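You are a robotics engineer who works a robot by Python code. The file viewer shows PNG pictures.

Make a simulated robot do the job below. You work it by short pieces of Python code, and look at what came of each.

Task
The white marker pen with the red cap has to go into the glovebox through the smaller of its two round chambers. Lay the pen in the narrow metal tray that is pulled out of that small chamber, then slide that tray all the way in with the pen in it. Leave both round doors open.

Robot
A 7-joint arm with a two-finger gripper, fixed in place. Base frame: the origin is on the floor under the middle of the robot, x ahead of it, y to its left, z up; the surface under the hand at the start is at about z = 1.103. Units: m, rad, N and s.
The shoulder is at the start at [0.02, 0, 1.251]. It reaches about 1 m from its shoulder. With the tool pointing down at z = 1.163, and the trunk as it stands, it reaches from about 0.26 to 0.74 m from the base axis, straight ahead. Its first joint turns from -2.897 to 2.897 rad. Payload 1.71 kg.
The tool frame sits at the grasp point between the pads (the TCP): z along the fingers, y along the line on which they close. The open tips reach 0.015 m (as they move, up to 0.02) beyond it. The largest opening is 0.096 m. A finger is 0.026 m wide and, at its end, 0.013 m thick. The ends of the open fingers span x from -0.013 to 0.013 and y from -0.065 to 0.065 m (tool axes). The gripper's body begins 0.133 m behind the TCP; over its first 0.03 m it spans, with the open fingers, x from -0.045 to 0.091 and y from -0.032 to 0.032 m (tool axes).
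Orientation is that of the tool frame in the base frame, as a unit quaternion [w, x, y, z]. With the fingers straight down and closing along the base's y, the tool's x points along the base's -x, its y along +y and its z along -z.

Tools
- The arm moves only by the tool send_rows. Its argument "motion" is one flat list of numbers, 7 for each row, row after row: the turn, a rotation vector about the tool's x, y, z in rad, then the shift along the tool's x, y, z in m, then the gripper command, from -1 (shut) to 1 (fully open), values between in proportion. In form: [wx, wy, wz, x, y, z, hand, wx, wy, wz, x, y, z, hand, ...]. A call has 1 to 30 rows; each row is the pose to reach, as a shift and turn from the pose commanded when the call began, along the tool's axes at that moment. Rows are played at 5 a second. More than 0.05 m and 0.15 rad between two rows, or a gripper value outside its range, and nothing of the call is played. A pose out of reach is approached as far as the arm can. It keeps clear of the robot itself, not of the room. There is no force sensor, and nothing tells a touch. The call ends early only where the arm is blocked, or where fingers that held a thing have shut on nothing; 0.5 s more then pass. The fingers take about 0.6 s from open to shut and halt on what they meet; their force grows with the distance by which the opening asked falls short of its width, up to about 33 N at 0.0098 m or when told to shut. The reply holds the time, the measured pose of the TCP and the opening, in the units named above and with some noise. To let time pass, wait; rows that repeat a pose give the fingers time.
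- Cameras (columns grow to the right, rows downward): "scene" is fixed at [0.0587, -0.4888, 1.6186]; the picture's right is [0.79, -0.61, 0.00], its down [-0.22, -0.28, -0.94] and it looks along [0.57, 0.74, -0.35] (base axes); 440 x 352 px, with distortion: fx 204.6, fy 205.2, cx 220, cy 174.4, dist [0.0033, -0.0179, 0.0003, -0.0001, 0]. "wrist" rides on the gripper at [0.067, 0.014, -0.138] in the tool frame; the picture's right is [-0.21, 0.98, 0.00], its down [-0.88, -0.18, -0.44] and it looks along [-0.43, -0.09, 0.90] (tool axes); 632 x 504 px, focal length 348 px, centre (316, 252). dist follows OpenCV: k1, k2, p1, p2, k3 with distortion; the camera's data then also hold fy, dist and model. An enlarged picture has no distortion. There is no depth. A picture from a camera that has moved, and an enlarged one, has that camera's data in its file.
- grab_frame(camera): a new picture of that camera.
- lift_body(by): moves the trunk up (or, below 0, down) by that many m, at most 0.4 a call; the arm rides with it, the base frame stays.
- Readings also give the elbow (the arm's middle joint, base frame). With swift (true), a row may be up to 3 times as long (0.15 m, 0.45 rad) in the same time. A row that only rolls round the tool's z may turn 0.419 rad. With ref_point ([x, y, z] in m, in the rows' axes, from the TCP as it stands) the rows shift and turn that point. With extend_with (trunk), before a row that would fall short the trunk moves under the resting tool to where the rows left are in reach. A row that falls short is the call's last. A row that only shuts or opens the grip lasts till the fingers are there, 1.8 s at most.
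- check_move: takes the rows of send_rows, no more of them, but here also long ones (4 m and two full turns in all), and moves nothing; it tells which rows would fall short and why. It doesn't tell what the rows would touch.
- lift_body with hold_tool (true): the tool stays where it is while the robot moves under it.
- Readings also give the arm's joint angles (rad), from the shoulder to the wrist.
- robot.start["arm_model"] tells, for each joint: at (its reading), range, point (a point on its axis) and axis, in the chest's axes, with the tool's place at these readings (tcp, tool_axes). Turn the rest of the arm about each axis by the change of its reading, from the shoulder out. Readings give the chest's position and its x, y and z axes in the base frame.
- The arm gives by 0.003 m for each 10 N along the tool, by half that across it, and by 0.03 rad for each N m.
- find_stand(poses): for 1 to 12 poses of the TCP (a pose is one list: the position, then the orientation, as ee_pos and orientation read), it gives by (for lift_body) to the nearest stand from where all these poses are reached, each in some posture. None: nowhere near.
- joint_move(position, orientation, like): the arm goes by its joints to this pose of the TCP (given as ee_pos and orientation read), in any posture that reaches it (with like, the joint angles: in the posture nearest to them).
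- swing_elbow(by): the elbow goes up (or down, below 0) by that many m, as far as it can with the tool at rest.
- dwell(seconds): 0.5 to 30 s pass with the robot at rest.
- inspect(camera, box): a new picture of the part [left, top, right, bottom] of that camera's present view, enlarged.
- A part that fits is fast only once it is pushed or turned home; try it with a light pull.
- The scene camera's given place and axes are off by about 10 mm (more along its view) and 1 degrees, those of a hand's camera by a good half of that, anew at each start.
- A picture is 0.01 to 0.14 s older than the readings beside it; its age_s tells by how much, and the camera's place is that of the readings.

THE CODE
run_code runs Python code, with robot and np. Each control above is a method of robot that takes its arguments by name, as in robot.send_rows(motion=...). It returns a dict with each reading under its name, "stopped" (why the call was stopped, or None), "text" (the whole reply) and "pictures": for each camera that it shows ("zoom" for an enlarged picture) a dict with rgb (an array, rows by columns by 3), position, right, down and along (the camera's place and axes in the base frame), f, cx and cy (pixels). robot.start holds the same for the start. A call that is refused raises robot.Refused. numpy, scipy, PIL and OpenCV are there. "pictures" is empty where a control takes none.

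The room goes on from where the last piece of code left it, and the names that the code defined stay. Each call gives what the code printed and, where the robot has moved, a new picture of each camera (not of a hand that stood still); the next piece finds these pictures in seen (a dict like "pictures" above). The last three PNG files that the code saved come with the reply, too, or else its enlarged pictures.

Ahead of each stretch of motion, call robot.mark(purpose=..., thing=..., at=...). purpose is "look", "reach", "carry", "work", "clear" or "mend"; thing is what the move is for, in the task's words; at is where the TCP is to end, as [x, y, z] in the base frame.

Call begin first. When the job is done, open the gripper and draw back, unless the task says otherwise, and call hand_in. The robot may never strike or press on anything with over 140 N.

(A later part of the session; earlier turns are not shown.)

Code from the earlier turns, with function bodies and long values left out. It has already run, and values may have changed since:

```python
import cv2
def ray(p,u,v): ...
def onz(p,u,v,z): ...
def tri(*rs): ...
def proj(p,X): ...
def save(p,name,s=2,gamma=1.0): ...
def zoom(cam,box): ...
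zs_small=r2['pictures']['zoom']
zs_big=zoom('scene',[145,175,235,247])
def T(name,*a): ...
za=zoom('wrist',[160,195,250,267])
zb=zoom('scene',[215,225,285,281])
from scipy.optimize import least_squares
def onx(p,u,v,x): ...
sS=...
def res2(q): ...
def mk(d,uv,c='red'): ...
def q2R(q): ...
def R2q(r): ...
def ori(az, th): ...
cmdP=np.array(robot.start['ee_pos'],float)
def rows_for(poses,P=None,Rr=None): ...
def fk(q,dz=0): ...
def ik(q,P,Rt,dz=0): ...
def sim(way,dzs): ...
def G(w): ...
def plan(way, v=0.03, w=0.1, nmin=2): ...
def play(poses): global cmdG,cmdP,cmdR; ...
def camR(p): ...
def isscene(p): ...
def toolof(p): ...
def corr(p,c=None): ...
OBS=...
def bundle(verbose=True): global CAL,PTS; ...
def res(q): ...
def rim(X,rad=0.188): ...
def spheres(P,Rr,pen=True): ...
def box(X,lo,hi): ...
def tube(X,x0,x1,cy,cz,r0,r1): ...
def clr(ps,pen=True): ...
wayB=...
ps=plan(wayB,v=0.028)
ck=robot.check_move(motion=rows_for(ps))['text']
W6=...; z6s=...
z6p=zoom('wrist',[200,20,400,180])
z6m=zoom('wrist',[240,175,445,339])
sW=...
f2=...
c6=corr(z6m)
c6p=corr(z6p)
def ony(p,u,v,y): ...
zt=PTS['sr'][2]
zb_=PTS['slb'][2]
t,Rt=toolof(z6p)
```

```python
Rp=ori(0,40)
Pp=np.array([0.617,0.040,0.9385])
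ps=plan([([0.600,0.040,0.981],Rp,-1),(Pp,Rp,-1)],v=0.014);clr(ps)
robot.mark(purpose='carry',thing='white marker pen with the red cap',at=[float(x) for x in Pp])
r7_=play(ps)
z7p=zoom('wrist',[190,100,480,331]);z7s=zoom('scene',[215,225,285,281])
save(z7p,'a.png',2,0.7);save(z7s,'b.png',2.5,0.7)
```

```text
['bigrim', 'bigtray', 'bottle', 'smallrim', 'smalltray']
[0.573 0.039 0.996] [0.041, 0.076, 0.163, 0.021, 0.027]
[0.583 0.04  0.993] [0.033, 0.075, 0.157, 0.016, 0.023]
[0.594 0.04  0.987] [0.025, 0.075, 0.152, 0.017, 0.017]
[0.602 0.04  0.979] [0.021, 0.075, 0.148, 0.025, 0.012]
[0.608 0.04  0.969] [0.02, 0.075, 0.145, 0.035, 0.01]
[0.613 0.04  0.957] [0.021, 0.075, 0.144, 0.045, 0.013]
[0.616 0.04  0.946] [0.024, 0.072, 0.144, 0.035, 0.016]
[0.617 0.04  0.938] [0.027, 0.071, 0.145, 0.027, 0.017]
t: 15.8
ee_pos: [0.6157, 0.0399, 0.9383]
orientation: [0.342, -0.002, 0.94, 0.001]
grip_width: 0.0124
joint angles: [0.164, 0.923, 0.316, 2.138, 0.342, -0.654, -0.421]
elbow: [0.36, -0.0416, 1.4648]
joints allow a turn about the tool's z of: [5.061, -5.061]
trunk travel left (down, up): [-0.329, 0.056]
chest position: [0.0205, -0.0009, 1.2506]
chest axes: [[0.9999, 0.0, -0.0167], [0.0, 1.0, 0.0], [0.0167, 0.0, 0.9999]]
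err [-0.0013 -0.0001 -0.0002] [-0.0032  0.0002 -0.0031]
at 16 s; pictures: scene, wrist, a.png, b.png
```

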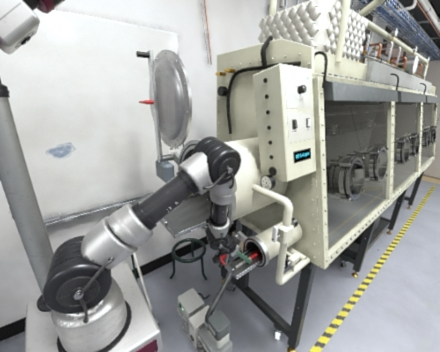

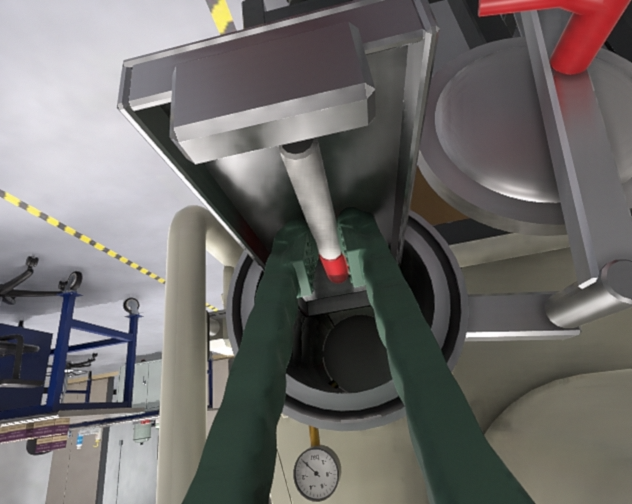

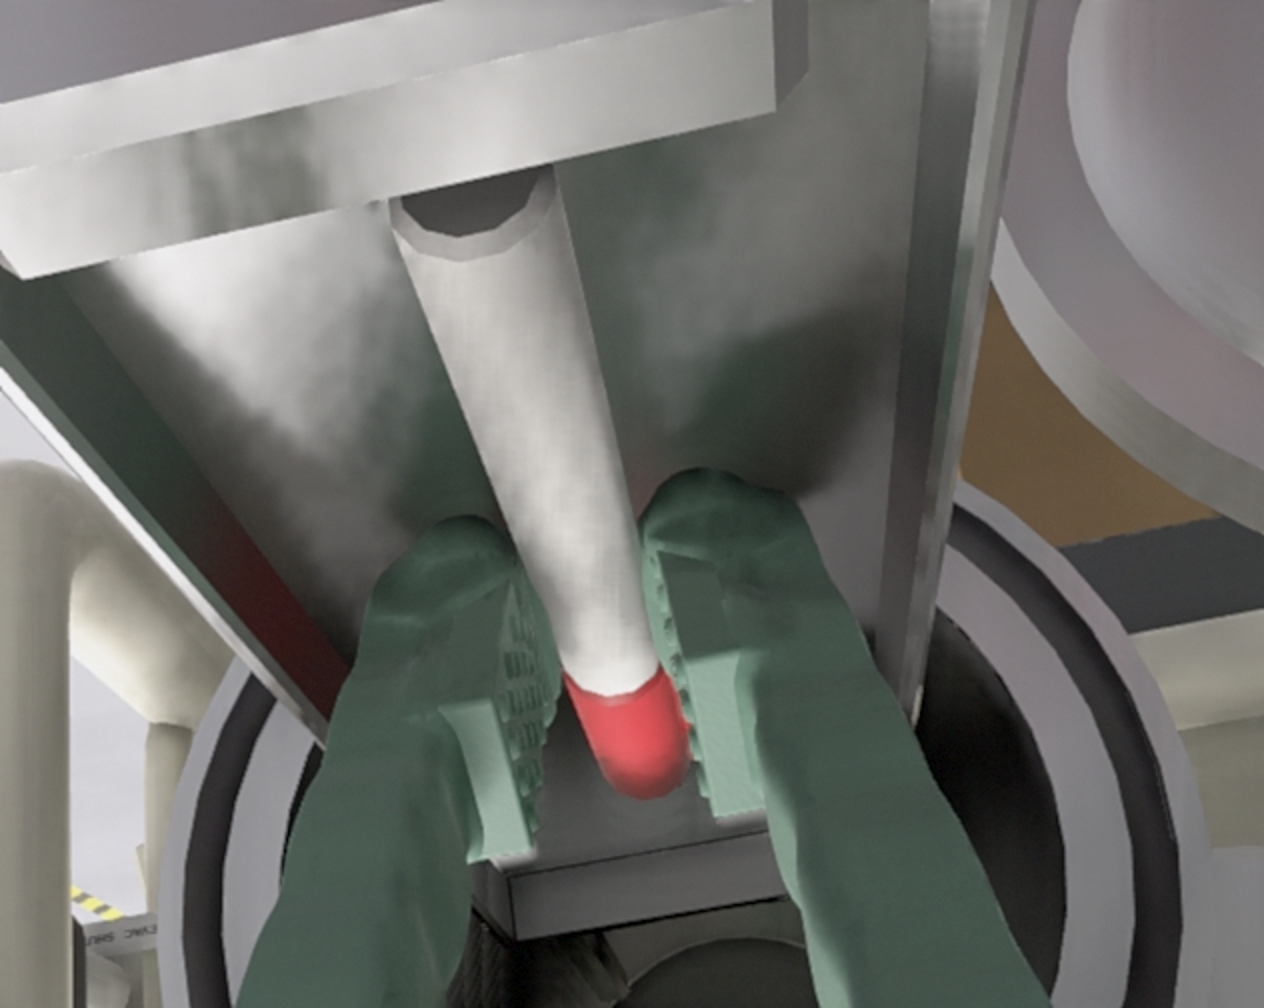

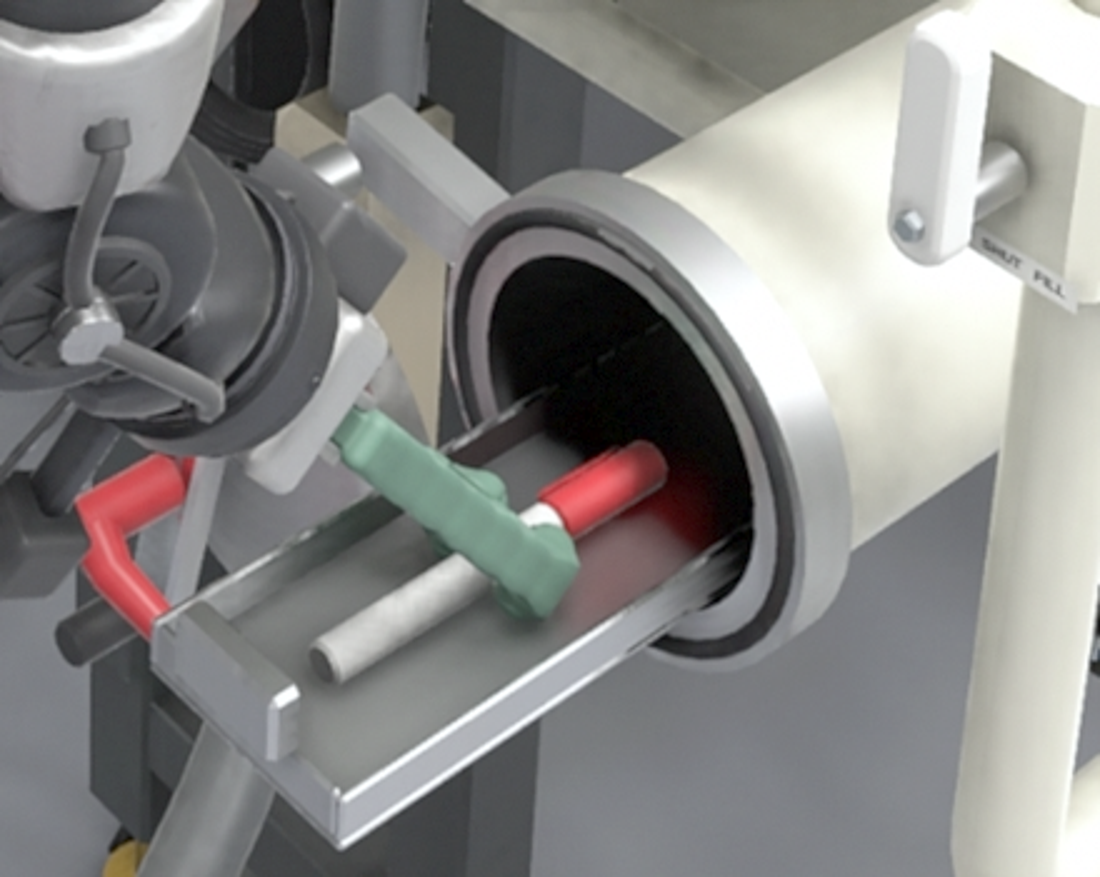

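```python
W7=seen['wrist'];c7=corr(z7p)
print('back corner',onx(c7,509/2,876/2,0.7655),onx(c7,516/2,939/2,0.7655))
T('hfl',(corr(W7),363,83,1),(c6p,903,404,2),(corr(za),381,195,1.5))
T('pen white',(c7,467,180,2),(corr(z7s),321,662,2.5))
T('label',(c7,156,928,2),(corr(zb),975,240,2.5))
T('pipe bend',(corr(W7),188,222,1),(corr(zs_small),350,312,1))
Rq=ori(10,45)
Pq=np.array([0.486,0.037,0.945])
wayC=[([0.600,0.04,0.975],Rp,G(0.027)),([0.545,0.039,0.995],ori(4,41),G(0.012)),([0.492,0.037,0.988],ori(9,43),-1),(Pq,Rq,-1)]
ps=plan(wayC,v=0.025);clr(ps,False)
push=[(Pq+[s,0,0],Rq,-1) for s in np.linspace(0.03,0.205,7)];clr(push,False)
print(robot.check_move(motion=rows_for(ps+push))['text'])
```

```text
back corner [0.7655 0.0036 0.9159] [0.7655 0.0035 0.9289]
hfl [0.5161 0.0582 0.9515] [0.0008 0.0003 0.0006]
pen white [0.5525 0.04   0.9291] [0.0001 0.0001]
label [ 0.7398 -0.0327  0.9657] [0.0475 0.0475]
pipe bend [ 0.7129 -0.081   0.8459] [0.0013 0.0013]
['bigrim', 'bigtray', 'bottle', 'smallrim', 'smalltray']
[0.614 0.04  0.952] [0.023, 0.073, 0.144, 0.049, 0.05]
[0.606 0.04  0.967] [0.021, 0.075, 0.146, 0.051, 0.055]
[0.594 0.04  0.98 ] [0.028, 0.076, 0.153, 0.059, 0.053]
[0.572 0.04  0.99 ] [0.046, 0.079, 0.167, 0.078, 0.042]
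[0.546 0.039 0.995] [0.069, 0.083, 0.18, 0.103, 0.03]
[0.517 0.038 0.993] [0.086, 0.089, 0.194, 0.131, 0.025]
[0.495 0.037 0.989] [0.102, 0.094, 0.207, 0.153, 0.025]
[0.489 0.037 0.98 ] [0.111, 0.096, 0.214, 0.16, 0.019]
[0.487 0.037 0.961] [0.123, 0.098, 0.226, 0.164, 0.011]
[0.486 0.037 0.945] [0.133, 0.101, 0.235, 0.165, 0.01]
['bigrim', 'bigtray', 'bottle', 'smallrim', 'smalltray']
[0.516 0.037 0.945] [0.118, 0.101, 0.222, 0.136, -0.015]
[0.545 0.037 0.945] [0.096, 0.101, 0.206, 0.108, -0.009]
[0.574 0.037 0.945] [0.074, 0.101, 0.189, 0.081, 0.012]
[0.603 0.037 0.945] [0.056, 0.101, 0.175, 0.055, 0.032]
[0.633 0.037 0.945] [0.044, 0.101, 0.164, 0.033, 0.041]
[0.662 0.037 0.945] [0.036, 0.101, 0.157, 0.02, 0.026]
[0.691 0.037 0.945] [0.028, 0.101, 0.153, 0.001, 0.024]
every row is in reach
at 16 s; pictures: scene, wrist
```

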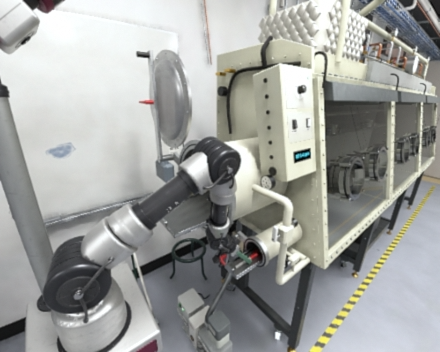

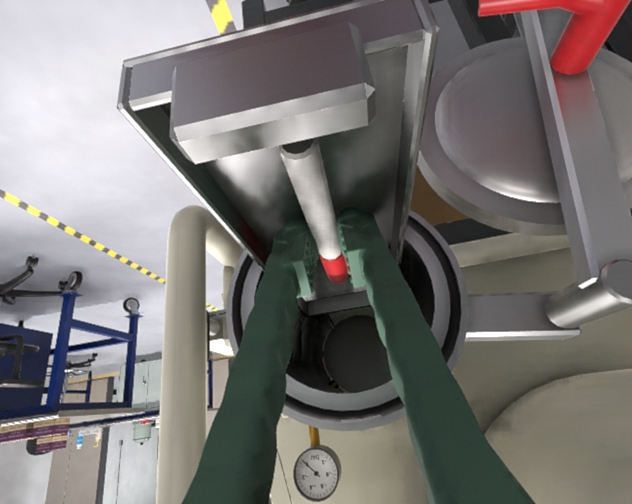

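```python
Pp2=Pp+[0,0,-0.0015]
Pq=np.array([0.486,0.037,0.942])
robot.mark(purpose='clear',thing='white marker pen with the red cap',at=[0.605,0.04,0.972])
r8_=play([(Pp2,Rp,-1.0),(Pp2,Rp,G(0.027)),(Pp2+[-0.002,0,0.012],Rp,G(0.027)),(np.array([0.605,0.04,0.972]),Rp,G(0.027))])
z8s=zoom('scene',[215,225,285,281]);save(z8s,'b.png',2,0.7)
```

```text
t: 17.2
ee_pos: [0.6056, 0.0391, 0.9702]
orientation: [0.34, -0.002, 0.94, 0.002]
grip_width: 0.0268
joint angles: [0.178, 0.836, 0.333, 2.197, 0.37, -0.627, -0.431]
elbow: [0.3424, -0.0455, 1.4908]
joints allow a turn about the tool's z of: [5.061, -5.061]
trunk travel left (down, up): [-0.329, 0.056]
chest position: [0.0216, 0.0011, 1.2503]
chest axes: [[0.9999, 0.0, -0.0169], [0.0, 1.0, 0.0001], [0.0169, -0.0001, 0.9999]]
err [ 0.0006 -0.0009 -0.0018] [-0.0051  0.004  -0.0024]
at 17 s; pictures: scene, wrist, b.png
```

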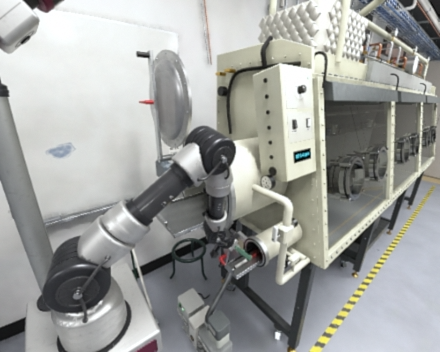

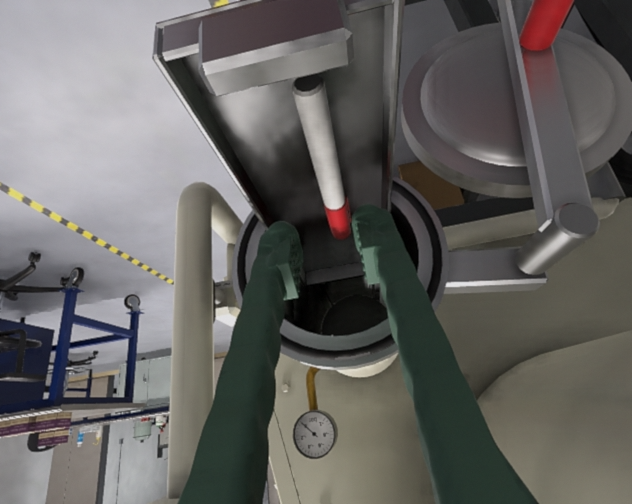

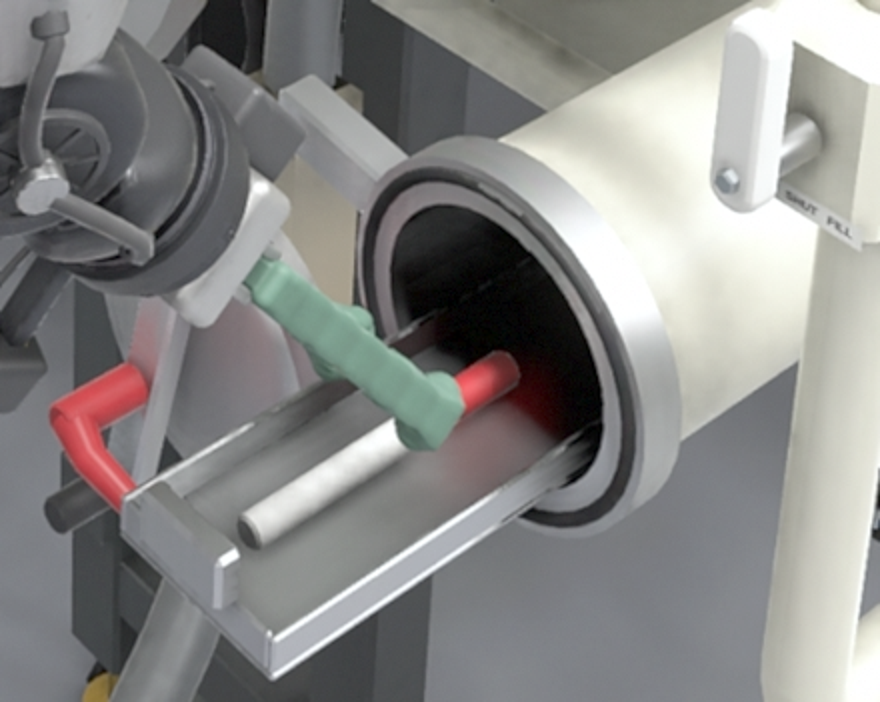

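```python
Rq=ori(8,45)
wayC=[([0.548,0.039,0.995],ori(4,41),G(0.01)),([0.492,0.037,0.988],ori(7,43),-1),(Pq,Rq,-1)]
ps=plan(wayC,v=0.025)
push=[(np.array([0.66,0.038,0.939]),ori(4,57),-1),(np.array([0.70,0.038,0.939]),ori(4,57),-1)];clr(push,False)
ck=robot.check_move(motion=rows_for(ps+push))['text'];print(ck)
if ck.startswith('every row'):
    robot.mark(purpose='reach',thing='narrow metal tray of the small chamber',at=[float(x) for x in Pq])
    r9_=play(ps)
    z9s=zoom('scene',[200,222,280,286]);save(z9s,'b.png',2,0.7)
    z9p=zoom('wrist',[220,160,440,335]);save(z9p,'a.png',1.5,0.7)
```

```text
['bigrim', 'bigtray', 'bottle', 'smallrim', 'smalltray']
[0.66  0.038 0.939] [0.049, 0.087, 0.161, 0.022, 0.002]
[0.7   0.038 0.939] [0.038, 0.087, 0.153, 0.012, -0.016]
every row is in reach
t: 19.4
ee_pos: [0.4852, 0.0355, 0.9441]
orientation: [0.381, -0.065, 0.922, 0.027]
grip_width: 0.0
joint angles: [0.305, 0.976, 0.354, 2.564, 0.04, -1.14, -0.393]
elbow: [0.3629, -0.0915, 1.4447]
joints allow a turn about the tool's z of: [4.887, -4.712]
trunk travel left (down, up): [-0.329, 0.056]
chest position: [0.0213, 0.0013, 1.25]
chest axes: [[0.9999, 0.0, -0.0167], [0.0, 1.0, -0.0001], [0.0167, 0.0001, 0.9999]]
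err [-0.0008 -0.0015  0.0021] [-0.0011  0.0017 -0.0007]
at 19 s; pictures: scene, wrist, b.png, a.png
```

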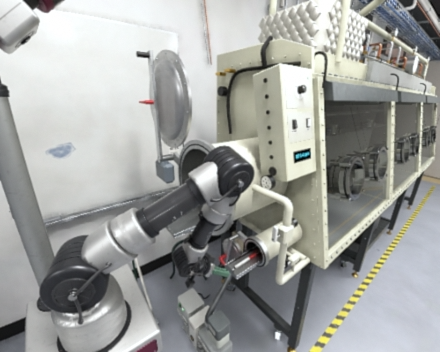

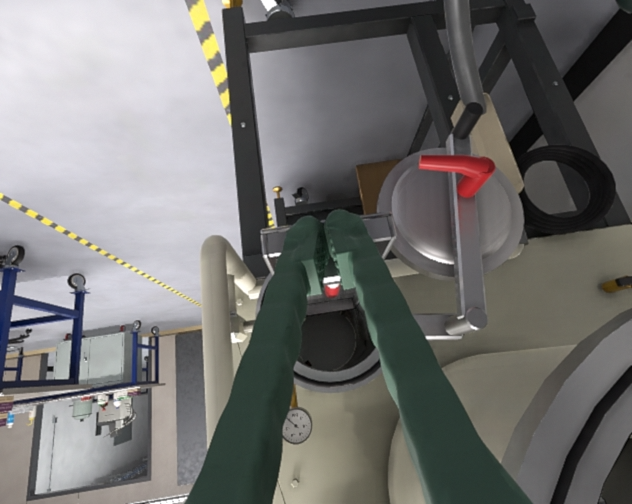

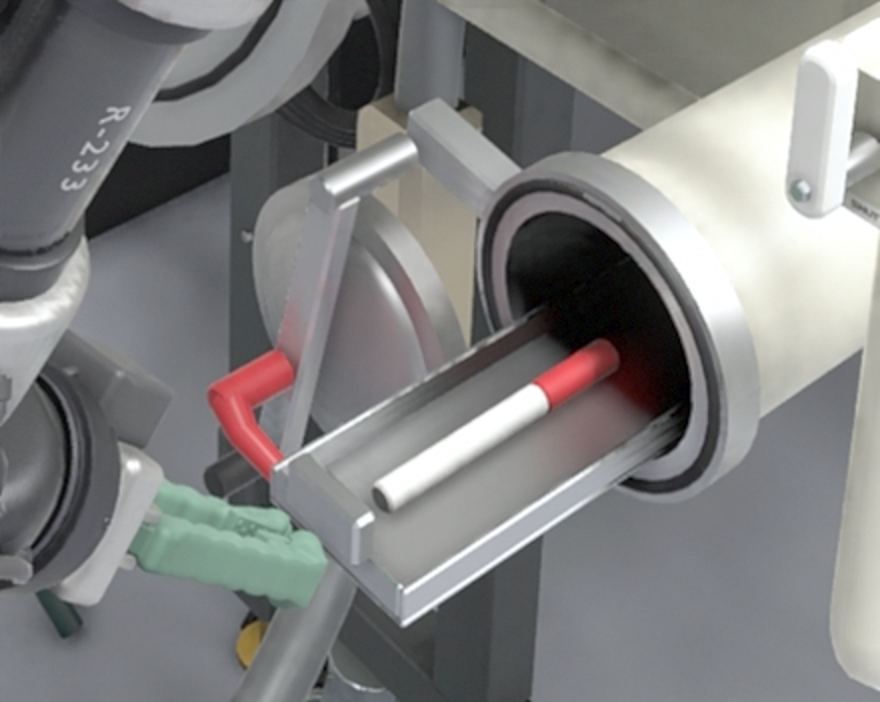

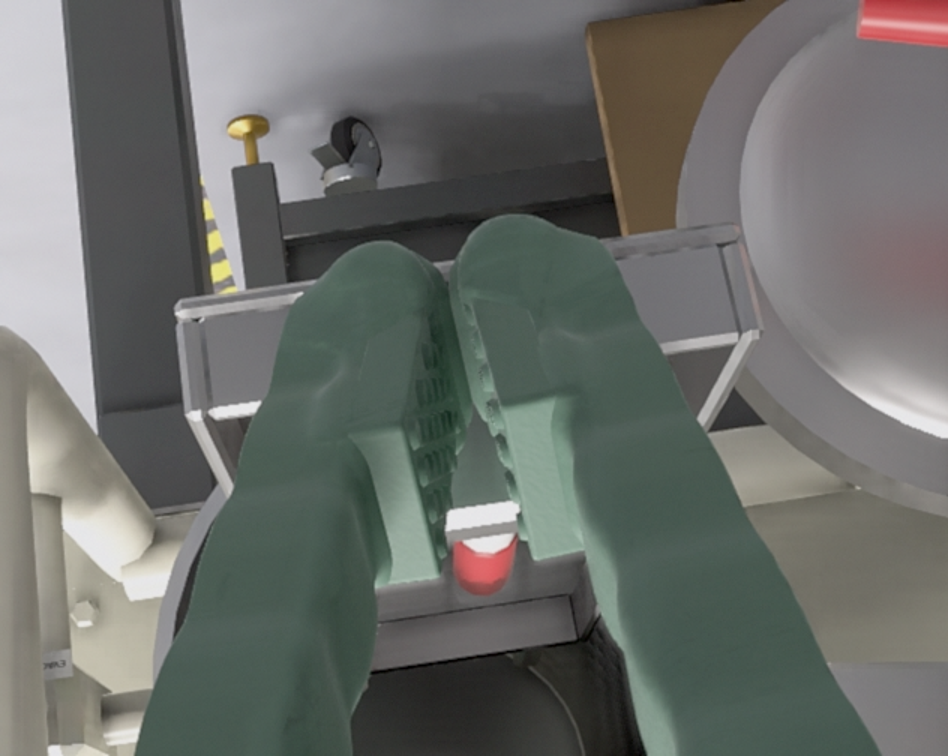

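```python
Rr_=ori(4,57)
Pe=np.array([0.657,0.039,0.939])
ps=plan([(np.array([0.502,0.038,0.941]),Rq,-1),(Pe,Rr_,-1)],v=0.013);print(len(ps),[round(float(p[0][0]),3) for p in ps])
robot.mark(purpose='work',thing='narrow metal tray of the small chamber',at=[0.675,0.039,0.939])
r10_=play(ps)
z10s=zoom('scene',[215,225,285,281]);save(z10s,'b.png',2.5,0.6)
z10p=zoom('wrist',[190,160,470,383]);save(z10p,'a.png',2,0.6);print(toolof(z10p)[0])
```

```text
17 [0.491, 0.499, 0.507, 0.517, 0.528, 0.54, 0.552, 0.565, 0.578, 0.59, 0.603, 0.615, 0.626, 0.636, 0.644, 0.652, 0.657]
t: 23.1
ee_pos: [0.6566, 0.0405, 0.9382]
orientation: [0.476, -0.031, 0.879, 0.015]
grip_width: 0.0
joint angles: [0.251, 1.084, 0.365, 2.107, 0.061, -1.016, -0.382]
elbow: [0.3839, -0.0797, 1.4074]
joints allow a turn about the tool's z of: [4.887, -4.887]
trunk travel left (down, up): [-0.329, 0.056]
chest position: [0.0215, 0.0014, 1.2498]
chest axes: [[0.9999, 0.0, -0.0168], [0.0, 1.0, -0.0001], [0.0168, 0.0001, 0.9999]]
err [-0.0004  0.0015 -0.0008] [ 0.0026  0.0023 -0.0021]
[0.6589 0.0397 0.9367]
at 23 s; pictures: scene, wrist, b.png, a.png
```

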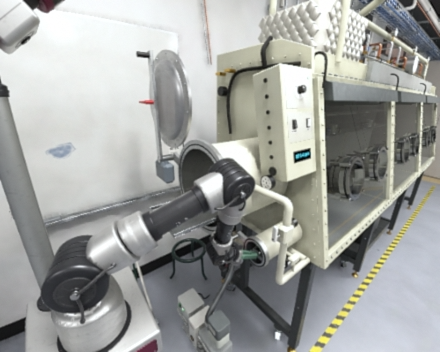

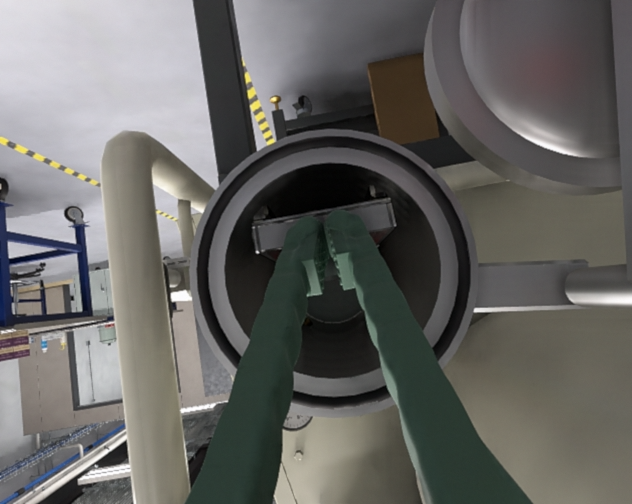

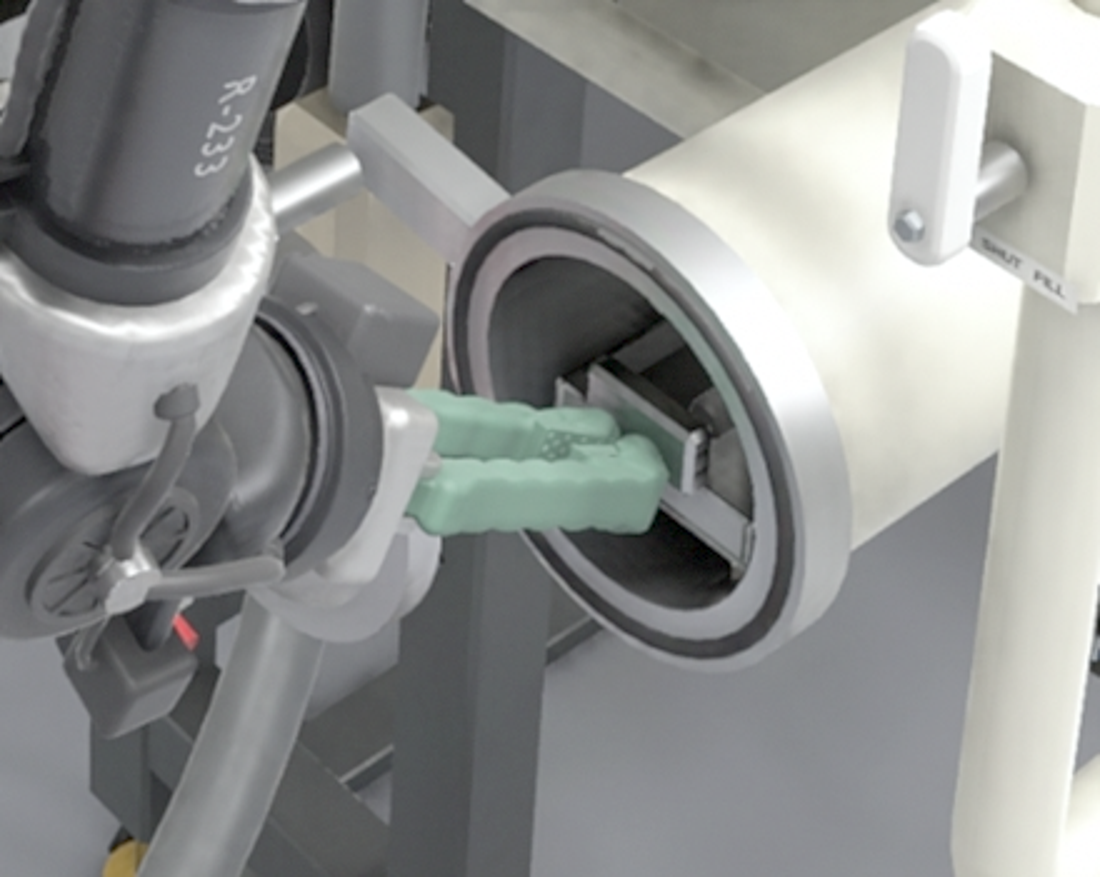

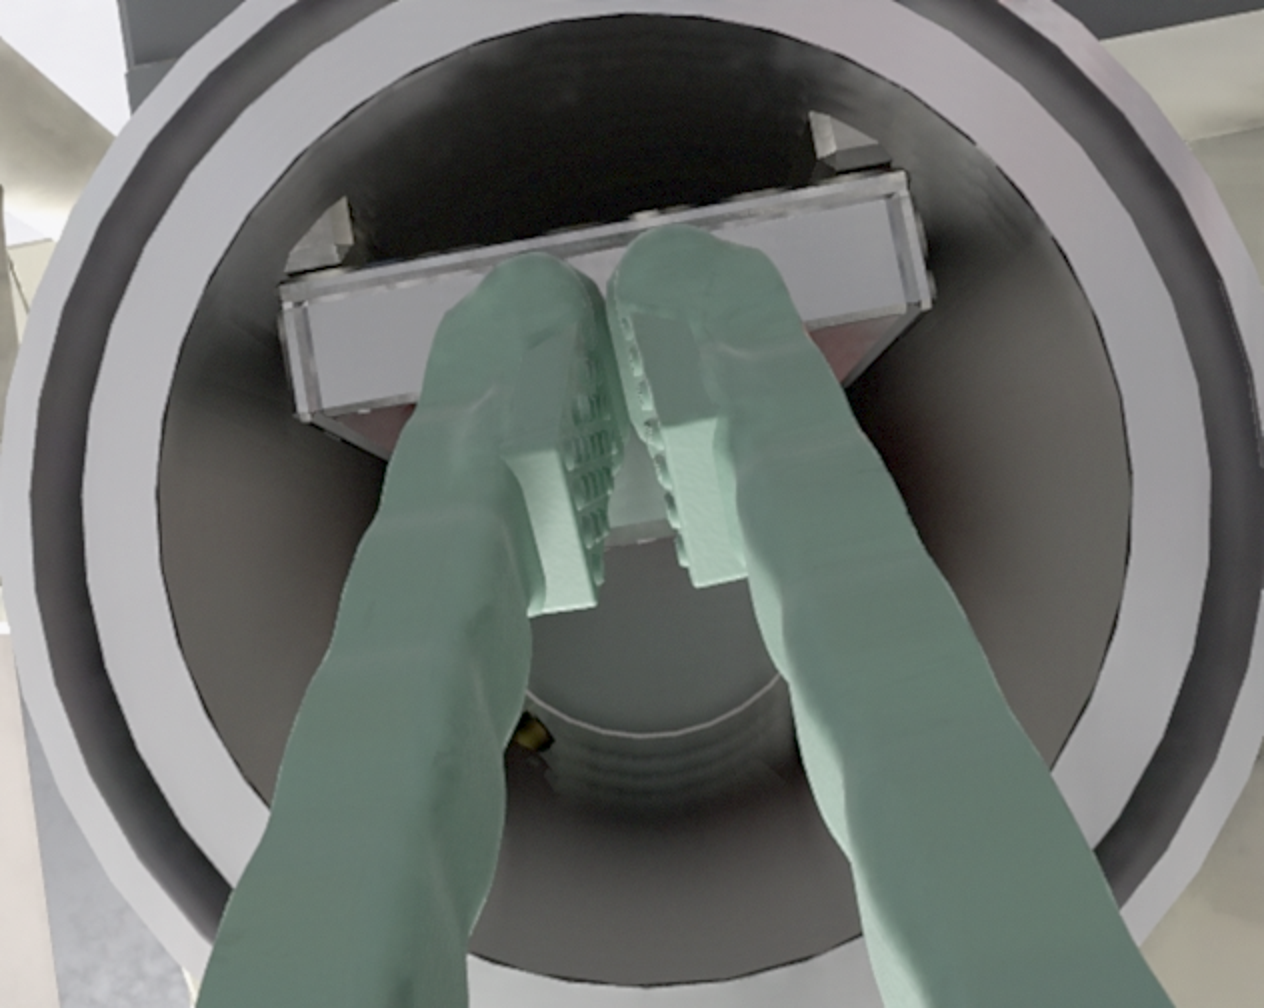

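```python
def gray(p): return cv2.GaussianBlur(cv2.resize((255*(p['rgb'].mean(2)/255)**0.6).astype(np.float32),None,fx=2.5,fy=2.5,interpolation=cv2.INTER_CUBIC),(0,0),1.5)
g10=gray(z10s);tpl=g10[352:402,548:625]
def trayx(p):
    m=cv2.matchTemplate(gray(p)[290:420,530:720],tpl,cv2.TM_CCOEFF_NORMED);_,sc,_,l=cv2.minMaxLoc(m)
    du,dv=l[0]+530-548,l[1]+290-352
    f=least_squares(lambda x:proj(corr(p),[x[0],0.078,0.9307])*2.5-[558+du,380+dv],[0.68]);return f.x[0],sc,du,dv
print(trayx(z10s))
r11_=play([(cmdP+[s,0,0],Rr_,-1.0) for s in (0.003,0.006,0.009)])
z11s=zoom('scene',[215,225,285,281]);print(trayx(z11s));save(z11s,'b.png',2.5,0.6)
```

```text
(np.float64(0.685352584261862), 1.0, 0, 0)
t: 24.0
ee_pos: [0.6587, 0.0397, 0.9382]
orientation: [0.474, -0.03, 0.88, 0.015]
grip_width: 0.0
joint angles: [0.262, 1.087, 0.382, 2.093, 0.073, -1.0, -0.403]
elbow: [0.3831, -0.0846, 1.4061]
joints allow a turn about the tool's z of: [4.887, -4.887]
trunk travel left (down, up): [-0.329, 0.056]
chest position: [0.0192, -0.0001, 1.2502]
chest axes: [[0.9999, 0.0, -0.0155], [0.0, 1.0, 0.0003], [0.0155, -0.0003, 0.9999]]
err [-0.0073  0.0007 -0.0008] [ 0.0034  0.0068 -0.0002]
(np.float64(0.6884053553703168), 0.9843814969062805, 7, -4)
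at 24 s; pictures: scene, wrist, b.png
```

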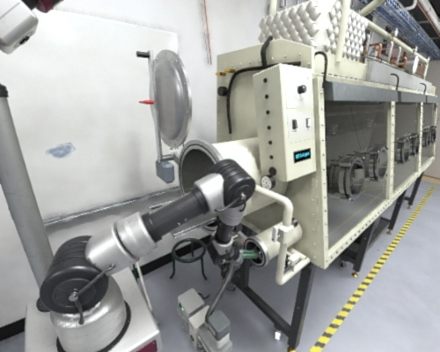

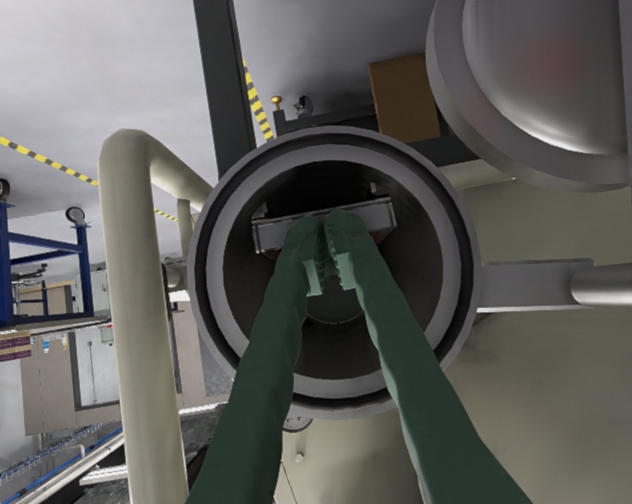

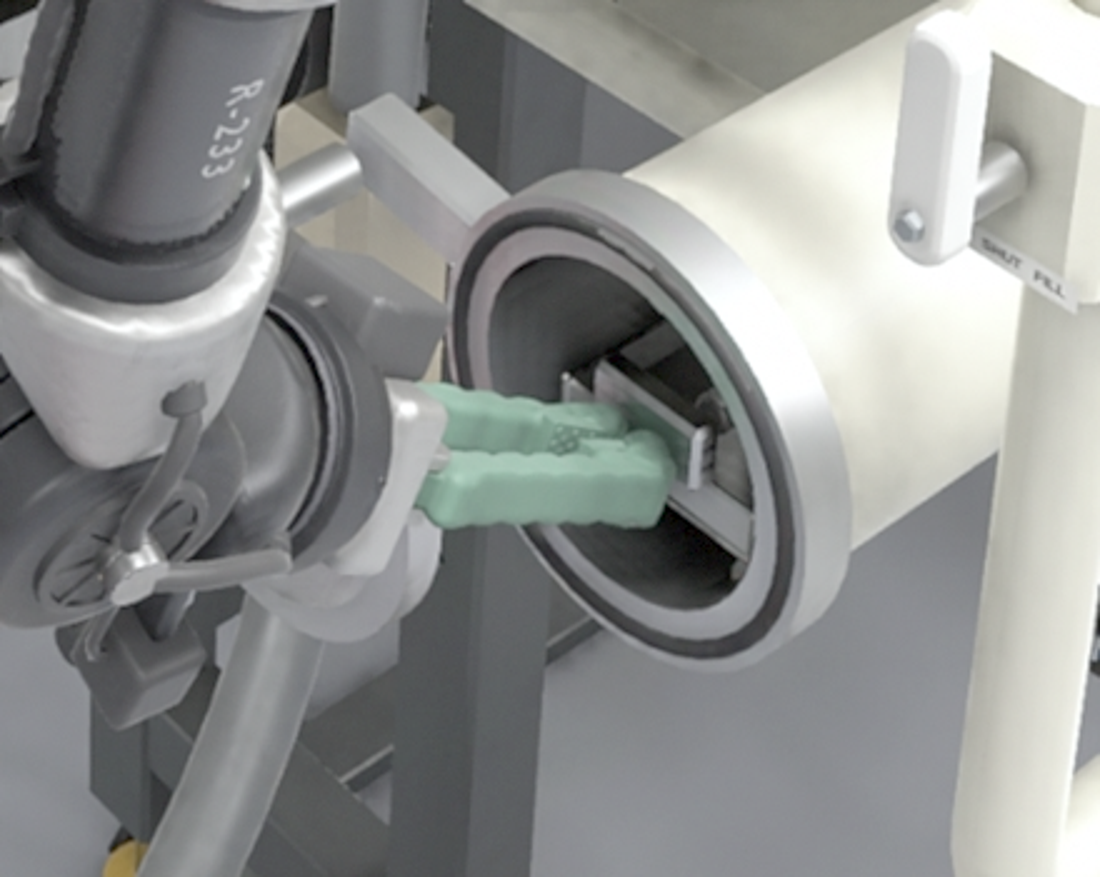

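```python
Pf=np.array([0.535,0.03,1.0])
ps=plan([(np.array([0.62,0.039,0.947]),Rr_,-1),(Pf,ori(4,44),1.0)],v=0.022);clr(ps,False)
robot.mark(purpose='clear',thing='narrow metal tray of the small chamber',at=[float(x) for x in Pf])
r12_=play(ps)
z12s=zoom('scene',[215,225,285,281]);print(trayx(z12s));save(z12s,'b.png',2,0.6)
z12p=zoom('wrist',[250,170,430,314]);save(z12p,'a.png',2,0.5)
save(zoom('scene',[130,40,330,300]),'c.png',3,0.8)
```

```text
['bigrim', 'bigtray', 'bottle', 'smallrim', 'smalltray']
[0.656 0.039 0.94 ] [0.049, 0.086, 0.161, 0.024, 0.006]
[0.641 0.039 0.942] [0.053, 0.086, 0.166, 0.03, 0.021]
[0.623 0.039 0.946] [0.059, 0.086, 0.172, 0.041, 0.032]
[0.605 0.039 0.952] [0.064, 0.086, 0.176, 0.055, 0.029]
[0.587 0.038 0.96 ] [0.069, 0.087, 0.181, 0.069, 0.027]
[0.569 0.036 0.971] [0.075, 0.089, 0.187, 0.082, 0.026]
[0.554 0.034 0.982] [0.08, 0.09, 0.19, 0.095, 0.025]
[0.543 0.031 0.992] [0.08, 0.091, 0.19, 0.106, 0.027]
[0.535 0.03  1.   ] [0.08, 0.093, 0.191, 0.114, 0.032]
t: 26.4
ee_pos: [0.5333, 0.0298, 0.9996]
orientation: [0.373, -0.034, 0.927, 0.014]
grip_width: 0.0956
joint angles: [0.297, 0.761, 0.401, 2.473, 0.19, -0.85, -0.372]
elbow: [0.3143, -0.0736, 1.5173]
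joints allow a turn about the tool's z of: [5.061, -4.887]
trunk travel left (down, up): [-0.329, 0.056]
chest position: [0.022, 0.0001, 1.2499]
chest axes: [[0.9999, 0.0, -0.0169], [0.0, 1.0, 0.0001], [0.0169, -0.0001, 0.9999]]
err [-0.0017 -0.0002 -0.0004] [-0.003   0.0028 -0.0023]
(np.float64(0.6884053553703168), 0.9497567415237427, 7, -4)
at 26 s; pictures: scene, wrist, b.png, a.png, c.png
```

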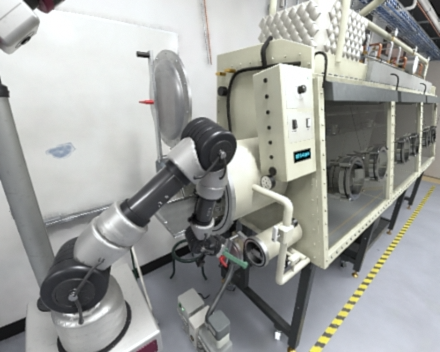

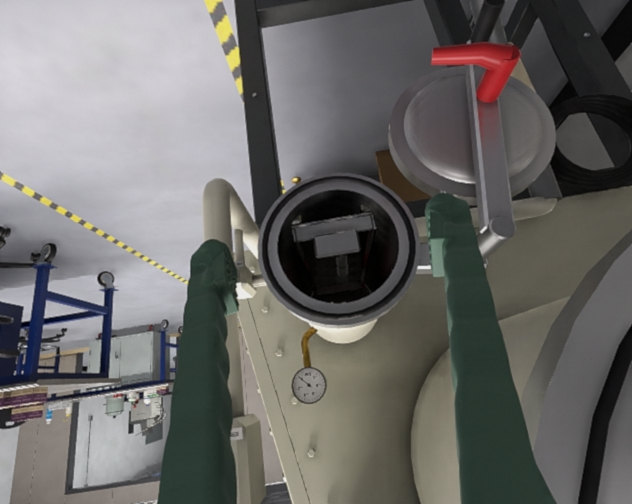

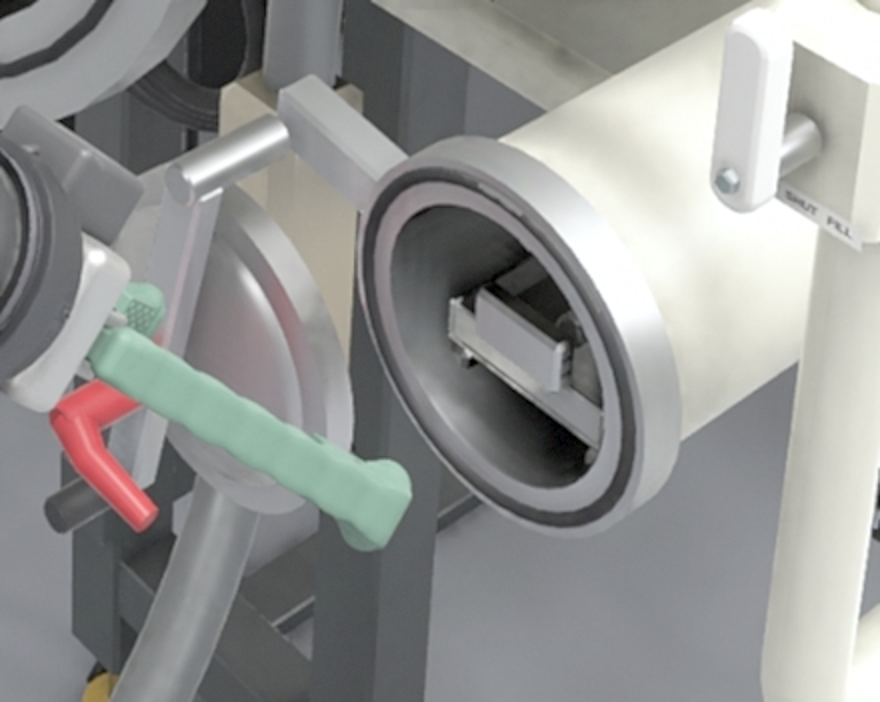

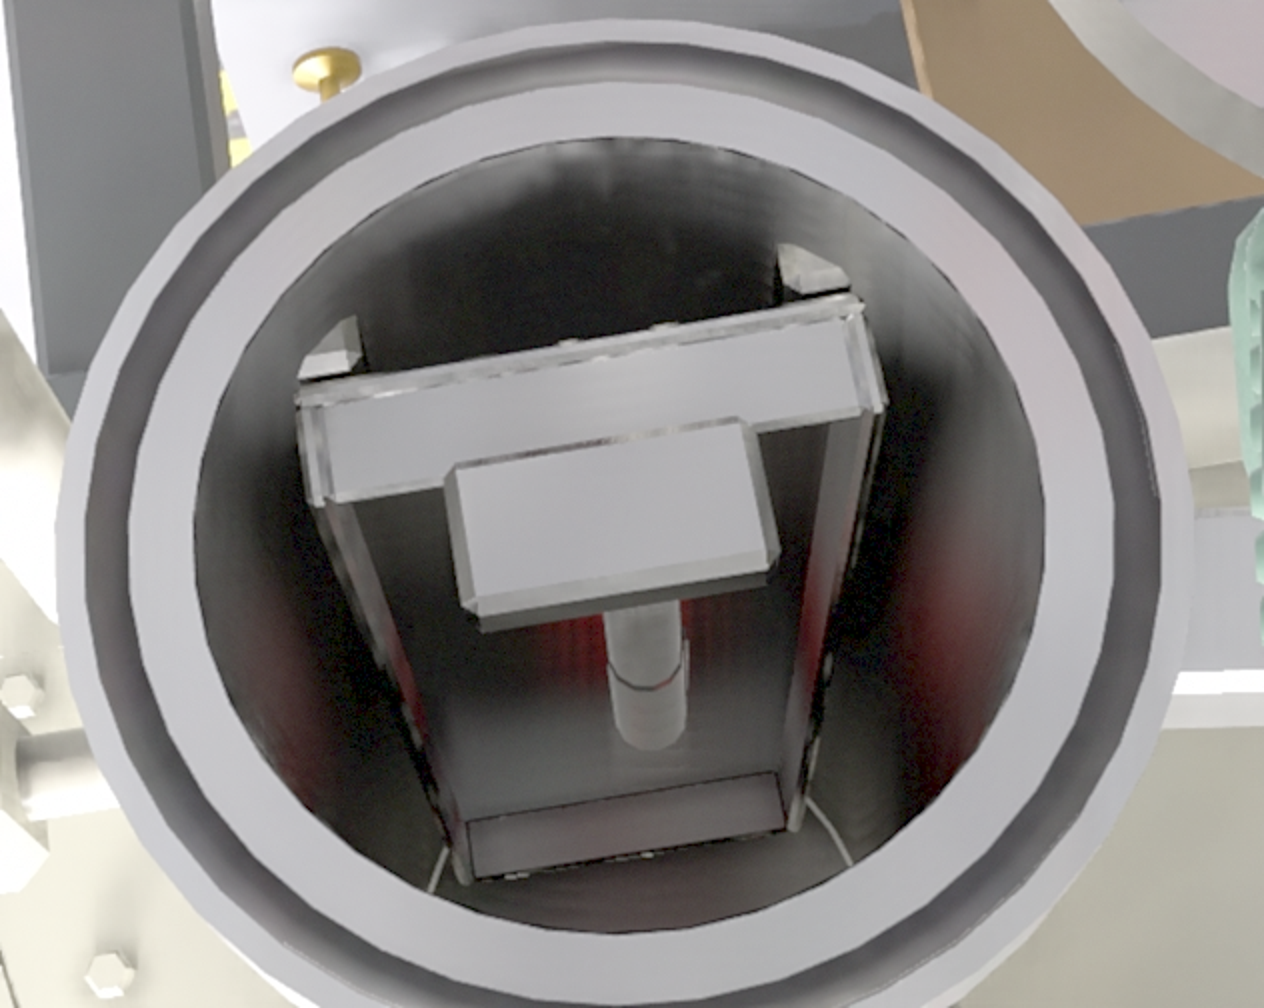

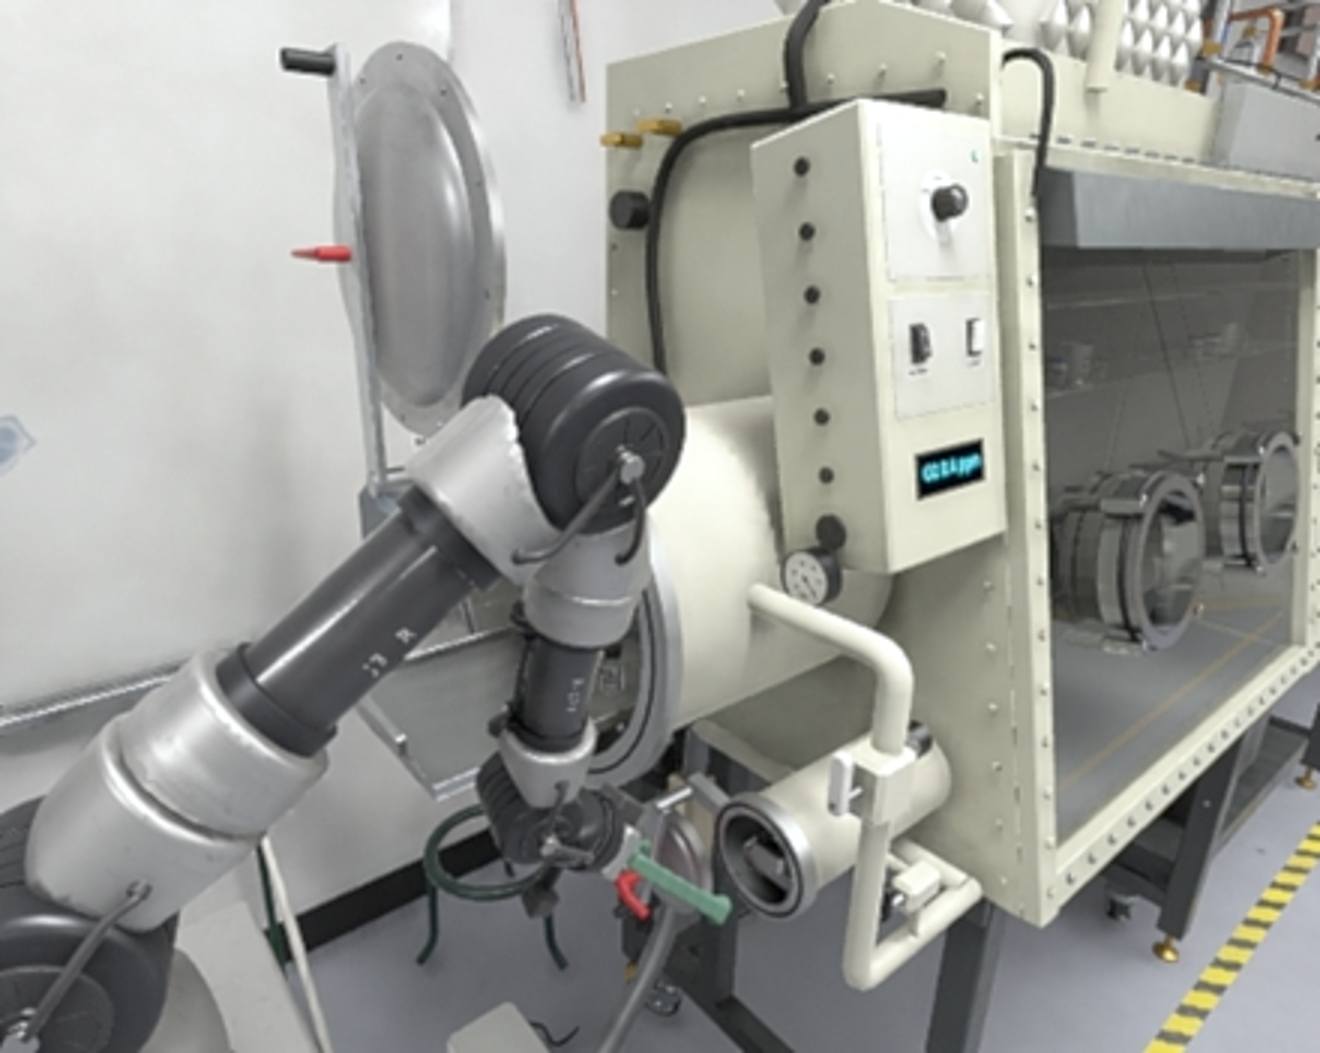

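```python
zz=zoom('scene',[145,175,235,247]);save(np.hstack([zs_big['rgb'],zz['rgb']]),'a.png',1.6,0.7)
```

```text
at 26 s; pictures: a.png
```

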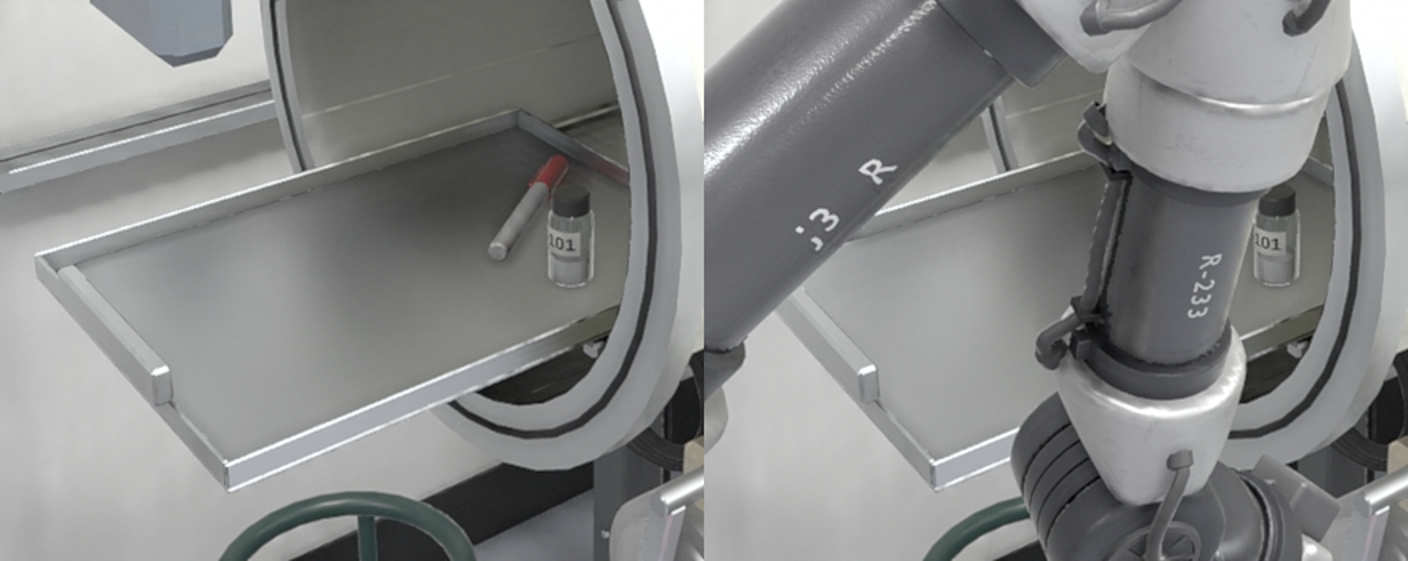

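Request:
hand_in()

```text
Handed in.
```

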